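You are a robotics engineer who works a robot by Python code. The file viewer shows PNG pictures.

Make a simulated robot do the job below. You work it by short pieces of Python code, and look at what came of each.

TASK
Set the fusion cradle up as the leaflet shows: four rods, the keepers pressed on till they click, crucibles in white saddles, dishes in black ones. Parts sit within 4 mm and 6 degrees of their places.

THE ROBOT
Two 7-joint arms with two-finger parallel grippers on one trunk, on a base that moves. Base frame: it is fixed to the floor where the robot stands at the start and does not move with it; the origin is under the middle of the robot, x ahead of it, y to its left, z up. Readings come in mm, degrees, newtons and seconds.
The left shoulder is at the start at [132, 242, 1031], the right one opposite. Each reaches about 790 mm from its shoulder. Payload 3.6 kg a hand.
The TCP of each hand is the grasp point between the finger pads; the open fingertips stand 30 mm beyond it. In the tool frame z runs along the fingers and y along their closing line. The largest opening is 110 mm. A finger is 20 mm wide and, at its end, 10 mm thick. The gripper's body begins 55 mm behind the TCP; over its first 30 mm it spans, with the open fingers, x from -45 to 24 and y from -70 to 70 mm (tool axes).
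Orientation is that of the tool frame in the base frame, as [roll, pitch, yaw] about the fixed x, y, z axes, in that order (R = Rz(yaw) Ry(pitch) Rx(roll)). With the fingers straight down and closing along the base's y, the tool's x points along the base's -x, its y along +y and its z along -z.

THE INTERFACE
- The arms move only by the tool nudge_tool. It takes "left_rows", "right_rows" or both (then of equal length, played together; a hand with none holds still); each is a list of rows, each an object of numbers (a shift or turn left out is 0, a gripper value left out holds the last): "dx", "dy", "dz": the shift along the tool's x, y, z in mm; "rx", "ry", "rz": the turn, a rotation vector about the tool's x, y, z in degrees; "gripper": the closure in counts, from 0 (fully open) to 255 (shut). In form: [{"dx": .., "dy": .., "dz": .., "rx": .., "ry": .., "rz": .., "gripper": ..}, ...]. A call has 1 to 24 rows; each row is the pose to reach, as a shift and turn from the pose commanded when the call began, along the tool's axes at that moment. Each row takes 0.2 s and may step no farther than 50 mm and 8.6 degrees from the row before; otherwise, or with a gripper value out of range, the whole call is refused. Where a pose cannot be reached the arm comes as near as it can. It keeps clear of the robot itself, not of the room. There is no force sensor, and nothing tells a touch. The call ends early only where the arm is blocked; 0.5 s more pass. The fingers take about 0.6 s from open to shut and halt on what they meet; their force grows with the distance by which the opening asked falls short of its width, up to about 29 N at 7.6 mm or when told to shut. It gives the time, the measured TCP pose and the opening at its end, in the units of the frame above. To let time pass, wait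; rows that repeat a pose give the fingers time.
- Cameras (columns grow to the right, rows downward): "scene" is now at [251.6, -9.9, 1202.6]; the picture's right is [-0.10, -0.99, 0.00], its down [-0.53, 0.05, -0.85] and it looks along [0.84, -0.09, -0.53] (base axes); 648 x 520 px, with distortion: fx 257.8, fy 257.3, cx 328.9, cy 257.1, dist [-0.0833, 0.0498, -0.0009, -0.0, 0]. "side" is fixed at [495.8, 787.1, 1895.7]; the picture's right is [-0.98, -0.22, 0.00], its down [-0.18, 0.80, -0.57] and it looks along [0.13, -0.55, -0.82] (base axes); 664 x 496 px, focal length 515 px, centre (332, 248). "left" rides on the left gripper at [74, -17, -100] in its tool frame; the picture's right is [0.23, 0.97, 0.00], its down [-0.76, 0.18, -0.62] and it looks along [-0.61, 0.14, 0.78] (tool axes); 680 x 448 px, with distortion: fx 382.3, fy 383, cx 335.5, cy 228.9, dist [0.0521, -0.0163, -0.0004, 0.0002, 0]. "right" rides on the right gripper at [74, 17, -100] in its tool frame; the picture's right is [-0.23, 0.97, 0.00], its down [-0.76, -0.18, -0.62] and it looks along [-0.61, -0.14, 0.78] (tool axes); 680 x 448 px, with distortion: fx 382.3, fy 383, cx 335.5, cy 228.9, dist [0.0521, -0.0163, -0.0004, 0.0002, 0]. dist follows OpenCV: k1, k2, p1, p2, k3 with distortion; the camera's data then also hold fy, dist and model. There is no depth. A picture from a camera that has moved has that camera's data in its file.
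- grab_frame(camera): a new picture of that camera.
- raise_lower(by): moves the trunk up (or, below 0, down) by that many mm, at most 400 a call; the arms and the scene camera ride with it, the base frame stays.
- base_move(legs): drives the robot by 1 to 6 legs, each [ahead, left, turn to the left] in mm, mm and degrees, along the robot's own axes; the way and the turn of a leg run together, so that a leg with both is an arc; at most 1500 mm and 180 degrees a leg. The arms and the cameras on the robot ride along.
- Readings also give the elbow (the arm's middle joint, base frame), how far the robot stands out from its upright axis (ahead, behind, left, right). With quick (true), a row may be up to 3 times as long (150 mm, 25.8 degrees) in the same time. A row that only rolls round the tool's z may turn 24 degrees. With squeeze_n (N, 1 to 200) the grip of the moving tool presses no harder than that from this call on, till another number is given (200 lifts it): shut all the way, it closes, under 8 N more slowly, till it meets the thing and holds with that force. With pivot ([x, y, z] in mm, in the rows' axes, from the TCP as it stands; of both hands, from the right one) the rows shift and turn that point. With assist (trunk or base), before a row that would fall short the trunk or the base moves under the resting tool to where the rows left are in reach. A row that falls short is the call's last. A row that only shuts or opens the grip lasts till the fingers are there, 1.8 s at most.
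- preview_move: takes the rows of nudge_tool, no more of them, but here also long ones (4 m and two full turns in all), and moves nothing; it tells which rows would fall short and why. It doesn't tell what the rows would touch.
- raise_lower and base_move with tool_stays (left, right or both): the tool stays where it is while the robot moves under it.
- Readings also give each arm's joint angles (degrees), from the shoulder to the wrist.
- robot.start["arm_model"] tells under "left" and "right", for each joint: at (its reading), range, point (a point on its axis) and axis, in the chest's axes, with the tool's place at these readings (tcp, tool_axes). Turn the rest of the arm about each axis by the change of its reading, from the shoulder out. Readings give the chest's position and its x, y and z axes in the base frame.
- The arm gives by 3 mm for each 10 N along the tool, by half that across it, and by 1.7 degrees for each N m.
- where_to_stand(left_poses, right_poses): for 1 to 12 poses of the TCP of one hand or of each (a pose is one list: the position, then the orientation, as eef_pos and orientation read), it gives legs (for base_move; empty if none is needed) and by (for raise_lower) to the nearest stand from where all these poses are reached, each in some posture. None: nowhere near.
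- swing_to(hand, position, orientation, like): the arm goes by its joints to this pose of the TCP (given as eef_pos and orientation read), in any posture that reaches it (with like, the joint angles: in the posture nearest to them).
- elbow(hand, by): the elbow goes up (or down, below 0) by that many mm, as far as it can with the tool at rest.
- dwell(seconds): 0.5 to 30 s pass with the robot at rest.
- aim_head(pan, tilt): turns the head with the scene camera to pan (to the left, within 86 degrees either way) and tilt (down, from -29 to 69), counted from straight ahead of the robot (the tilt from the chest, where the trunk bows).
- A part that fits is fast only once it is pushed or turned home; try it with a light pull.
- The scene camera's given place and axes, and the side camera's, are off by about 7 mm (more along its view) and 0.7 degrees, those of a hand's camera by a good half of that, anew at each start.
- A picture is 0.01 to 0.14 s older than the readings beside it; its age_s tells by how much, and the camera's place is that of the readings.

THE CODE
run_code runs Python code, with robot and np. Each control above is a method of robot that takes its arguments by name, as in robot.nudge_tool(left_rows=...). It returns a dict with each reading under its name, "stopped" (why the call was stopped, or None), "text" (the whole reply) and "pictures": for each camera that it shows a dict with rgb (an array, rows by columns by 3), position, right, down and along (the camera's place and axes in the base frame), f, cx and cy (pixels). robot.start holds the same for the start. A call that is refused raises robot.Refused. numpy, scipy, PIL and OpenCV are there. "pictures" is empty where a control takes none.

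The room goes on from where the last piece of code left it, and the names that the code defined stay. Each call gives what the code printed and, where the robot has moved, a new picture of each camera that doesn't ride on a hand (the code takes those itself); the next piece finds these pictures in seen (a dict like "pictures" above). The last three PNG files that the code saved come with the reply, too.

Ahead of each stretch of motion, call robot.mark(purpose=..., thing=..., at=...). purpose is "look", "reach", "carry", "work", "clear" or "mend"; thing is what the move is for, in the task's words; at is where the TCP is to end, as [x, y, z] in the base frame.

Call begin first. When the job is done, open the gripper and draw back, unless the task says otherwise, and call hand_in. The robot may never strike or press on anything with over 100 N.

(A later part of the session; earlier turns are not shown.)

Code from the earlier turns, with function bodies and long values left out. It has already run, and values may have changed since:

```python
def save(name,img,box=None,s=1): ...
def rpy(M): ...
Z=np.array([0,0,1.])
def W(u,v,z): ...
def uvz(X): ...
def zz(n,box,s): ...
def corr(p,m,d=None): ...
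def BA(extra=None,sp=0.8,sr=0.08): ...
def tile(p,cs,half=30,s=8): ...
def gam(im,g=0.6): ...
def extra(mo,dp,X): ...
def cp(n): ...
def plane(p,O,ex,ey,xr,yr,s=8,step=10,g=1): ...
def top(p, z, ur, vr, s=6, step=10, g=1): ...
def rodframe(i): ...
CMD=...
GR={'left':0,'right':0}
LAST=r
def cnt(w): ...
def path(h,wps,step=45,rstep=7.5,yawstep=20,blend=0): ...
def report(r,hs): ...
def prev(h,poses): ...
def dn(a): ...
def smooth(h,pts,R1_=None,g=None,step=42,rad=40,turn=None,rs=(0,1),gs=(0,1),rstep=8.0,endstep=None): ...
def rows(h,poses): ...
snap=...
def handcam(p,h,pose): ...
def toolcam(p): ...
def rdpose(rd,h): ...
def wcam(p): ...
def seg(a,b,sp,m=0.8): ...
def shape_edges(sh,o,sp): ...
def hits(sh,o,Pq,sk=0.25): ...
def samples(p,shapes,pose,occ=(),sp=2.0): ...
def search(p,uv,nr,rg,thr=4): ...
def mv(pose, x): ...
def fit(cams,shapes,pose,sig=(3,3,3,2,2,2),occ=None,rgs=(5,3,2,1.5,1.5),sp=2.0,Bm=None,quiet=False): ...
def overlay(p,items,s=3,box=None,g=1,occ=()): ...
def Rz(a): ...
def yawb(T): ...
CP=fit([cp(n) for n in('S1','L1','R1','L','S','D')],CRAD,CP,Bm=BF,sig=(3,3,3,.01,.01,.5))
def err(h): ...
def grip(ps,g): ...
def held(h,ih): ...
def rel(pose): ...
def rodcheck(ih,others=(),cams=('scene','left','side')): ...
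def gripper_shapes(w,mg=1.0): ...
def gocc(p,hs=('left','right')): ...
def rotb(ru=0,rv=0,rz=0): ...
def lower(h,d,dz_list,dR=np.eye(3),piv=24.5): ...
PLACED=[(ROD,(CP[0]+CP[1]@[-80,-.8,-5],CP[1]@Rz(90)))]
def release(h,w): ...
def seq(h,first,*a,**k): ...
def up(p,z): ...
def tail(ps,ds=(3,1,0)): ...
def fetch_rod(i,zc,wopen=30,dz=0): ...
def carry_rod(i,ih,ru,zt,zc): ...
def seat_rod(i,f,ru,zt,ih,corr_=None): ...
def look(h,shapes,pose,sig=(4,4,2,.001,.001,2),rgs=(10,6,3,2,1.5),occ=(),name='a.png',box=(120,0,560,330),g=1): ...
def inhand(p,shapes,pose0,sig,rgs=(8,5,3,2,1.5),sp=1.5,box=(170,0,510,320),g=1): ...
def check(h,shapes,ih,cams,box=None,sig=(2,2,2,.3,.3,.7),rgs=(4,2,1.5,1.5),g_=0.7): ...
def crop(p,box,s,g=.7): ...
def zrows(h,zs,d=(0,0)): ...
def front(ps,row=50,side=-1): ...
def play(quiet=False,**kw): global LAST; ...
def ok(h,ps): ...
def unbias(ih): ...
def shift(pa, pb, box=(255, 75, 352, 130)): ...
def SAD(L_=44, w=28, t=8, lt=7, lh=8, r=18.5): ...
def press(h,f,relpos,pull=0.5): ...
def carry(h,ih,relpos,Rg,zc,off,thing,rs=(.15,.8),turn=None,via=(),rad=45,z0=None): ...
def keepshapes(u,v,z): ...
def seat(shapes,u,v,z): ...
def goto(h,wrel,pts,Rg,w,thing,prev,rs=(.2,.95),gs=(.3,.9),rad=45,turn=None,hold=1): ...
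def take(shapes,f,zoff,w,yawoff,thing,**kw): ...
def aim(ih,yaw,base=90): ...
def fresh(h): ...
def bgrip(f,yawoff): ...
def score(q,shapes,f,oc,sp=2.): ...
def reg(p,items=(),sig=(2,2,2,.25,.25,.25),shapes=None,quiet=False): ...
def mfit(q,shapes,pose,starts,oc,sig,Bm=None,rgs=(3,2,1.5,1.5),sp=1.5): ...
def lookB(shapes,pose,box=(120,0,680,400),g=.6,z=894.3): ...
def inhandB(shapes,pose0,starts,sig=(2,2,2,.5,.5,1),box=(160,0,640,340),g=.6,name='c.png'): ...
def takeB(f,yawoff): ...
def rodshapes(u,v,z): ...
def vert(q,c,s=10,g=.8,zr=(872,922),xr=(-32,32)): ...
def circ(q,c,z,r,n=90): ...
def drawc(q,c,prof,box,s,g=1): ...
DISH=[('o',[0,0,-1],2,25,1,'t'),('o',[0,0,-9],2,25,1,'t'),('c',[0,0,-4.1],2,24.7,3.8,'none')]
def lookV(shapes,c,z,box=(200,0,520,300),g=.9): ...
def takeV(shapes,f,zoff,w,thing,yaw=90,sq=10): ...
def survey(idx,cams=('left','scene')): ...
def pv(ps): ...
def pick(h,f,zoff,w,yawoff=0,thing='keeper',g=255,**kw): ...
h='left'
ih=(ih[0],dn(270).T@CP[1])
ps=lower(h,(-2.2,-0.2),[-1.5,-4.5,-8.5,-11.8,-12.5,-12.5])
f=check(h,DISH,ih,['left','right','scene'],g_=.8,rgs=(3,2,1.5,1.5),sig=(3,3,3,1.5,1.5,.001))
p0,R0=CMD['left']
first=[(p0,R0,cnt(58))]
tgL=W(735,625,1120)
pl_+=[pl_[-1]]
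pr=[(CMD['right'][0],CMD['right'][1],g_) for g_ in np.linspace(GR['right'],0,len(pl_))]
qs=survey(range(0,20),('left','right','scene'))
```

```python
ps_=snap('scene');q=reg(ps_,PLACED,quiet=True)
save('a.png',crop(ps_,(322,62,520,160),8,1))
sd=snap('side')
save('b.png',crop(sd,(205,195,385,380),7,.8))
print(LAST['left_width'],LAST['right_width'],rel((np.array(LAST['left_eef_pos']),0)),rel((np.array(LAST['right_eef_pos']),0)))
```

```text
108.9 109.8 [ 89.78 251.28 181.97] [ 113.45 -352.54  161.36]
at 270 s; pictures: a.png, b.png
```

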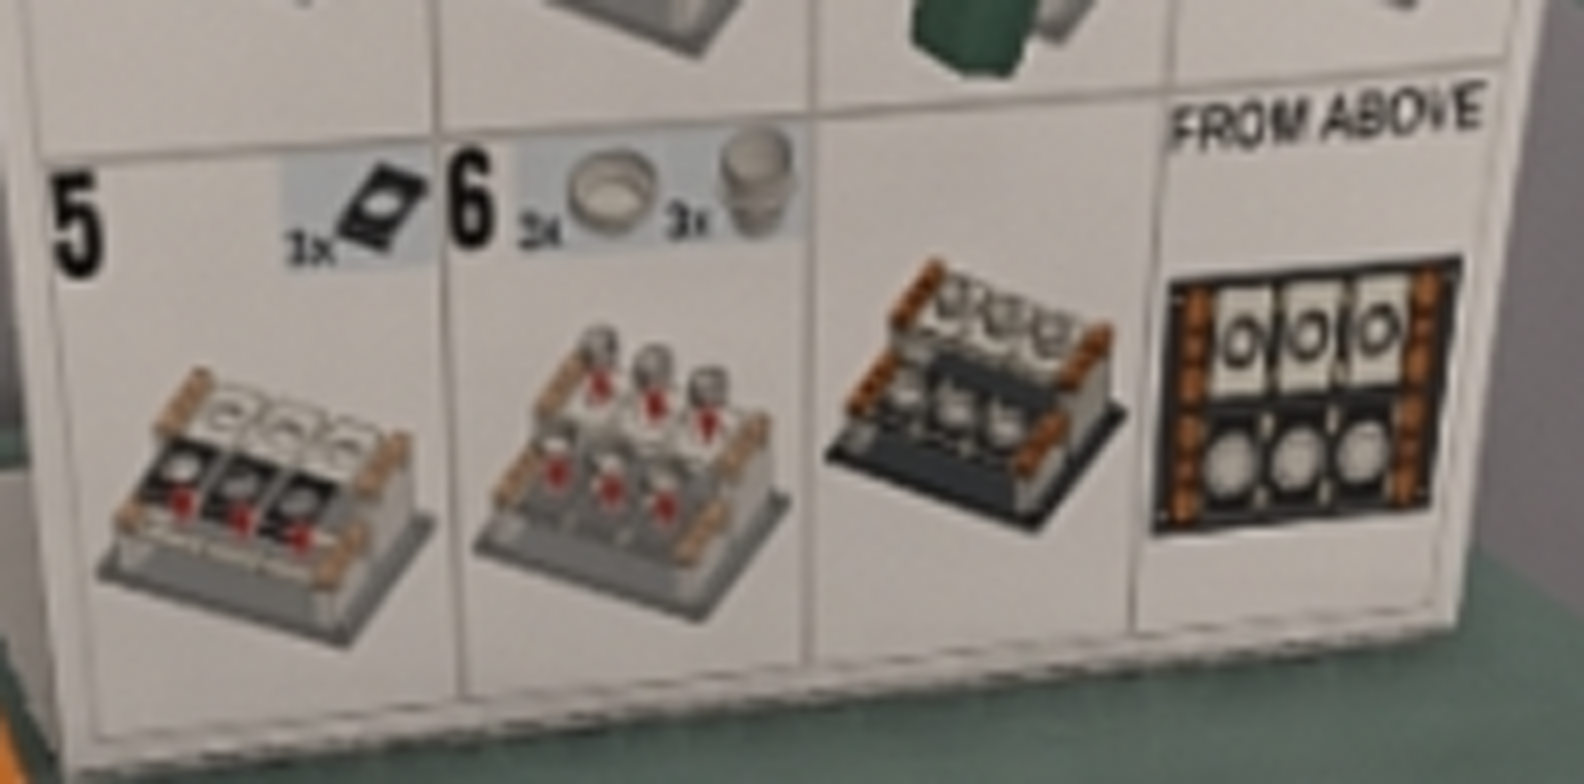

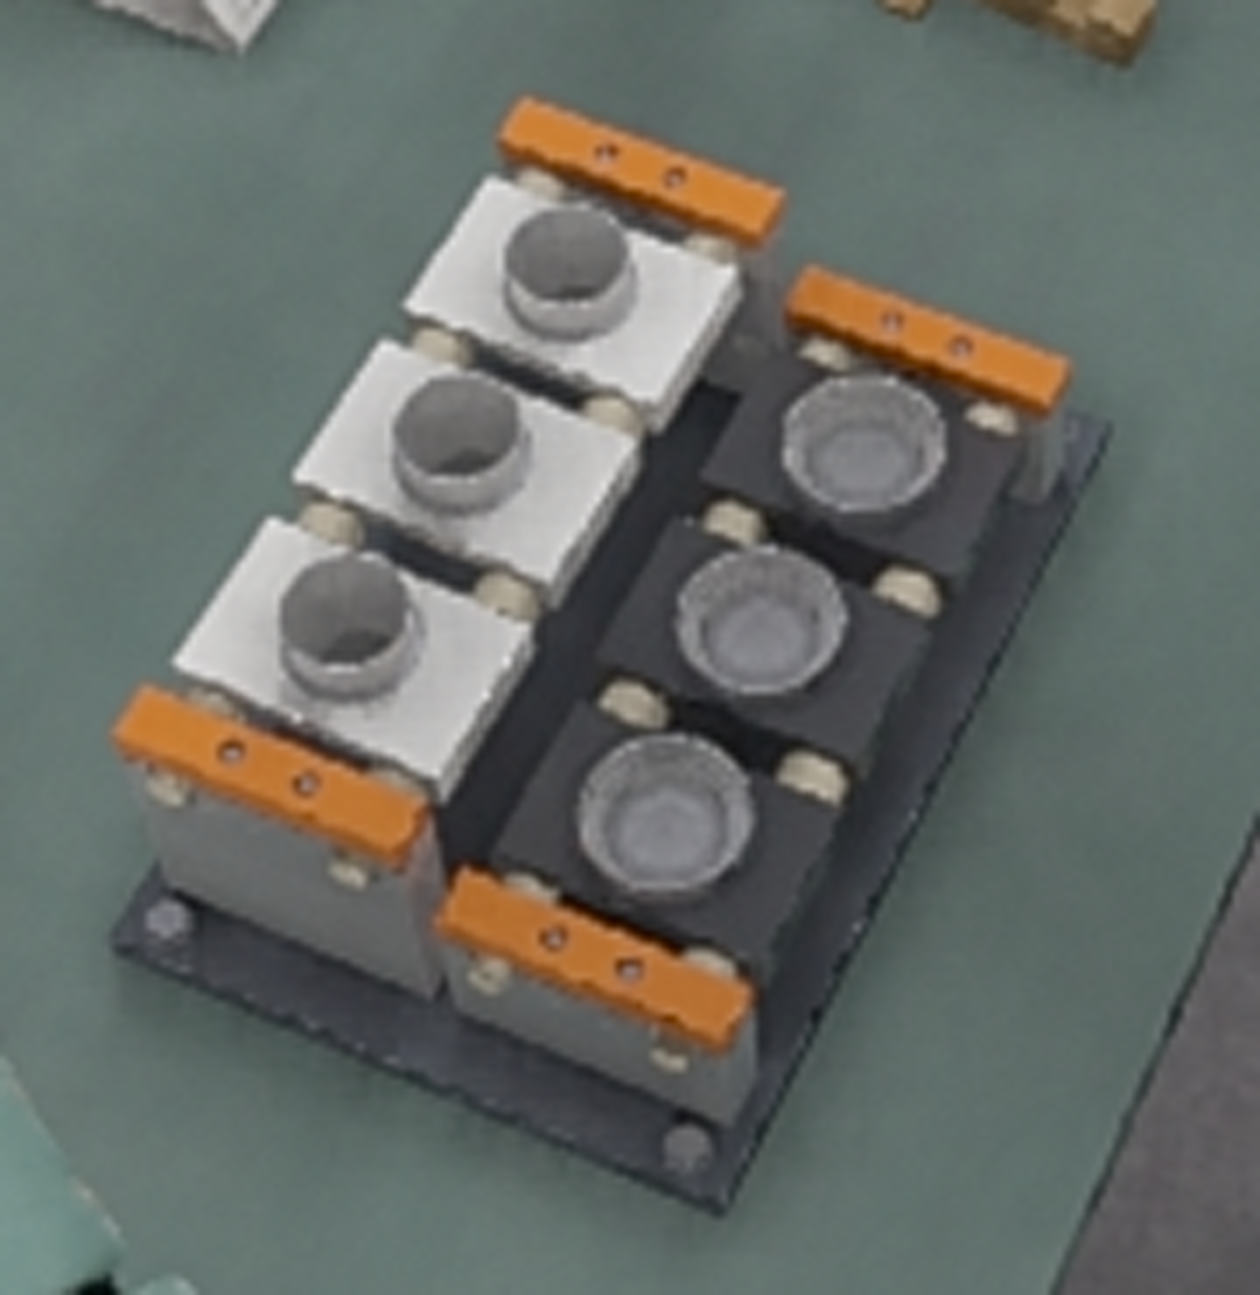

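Request:
hand_in()

```text
Handed in.
```

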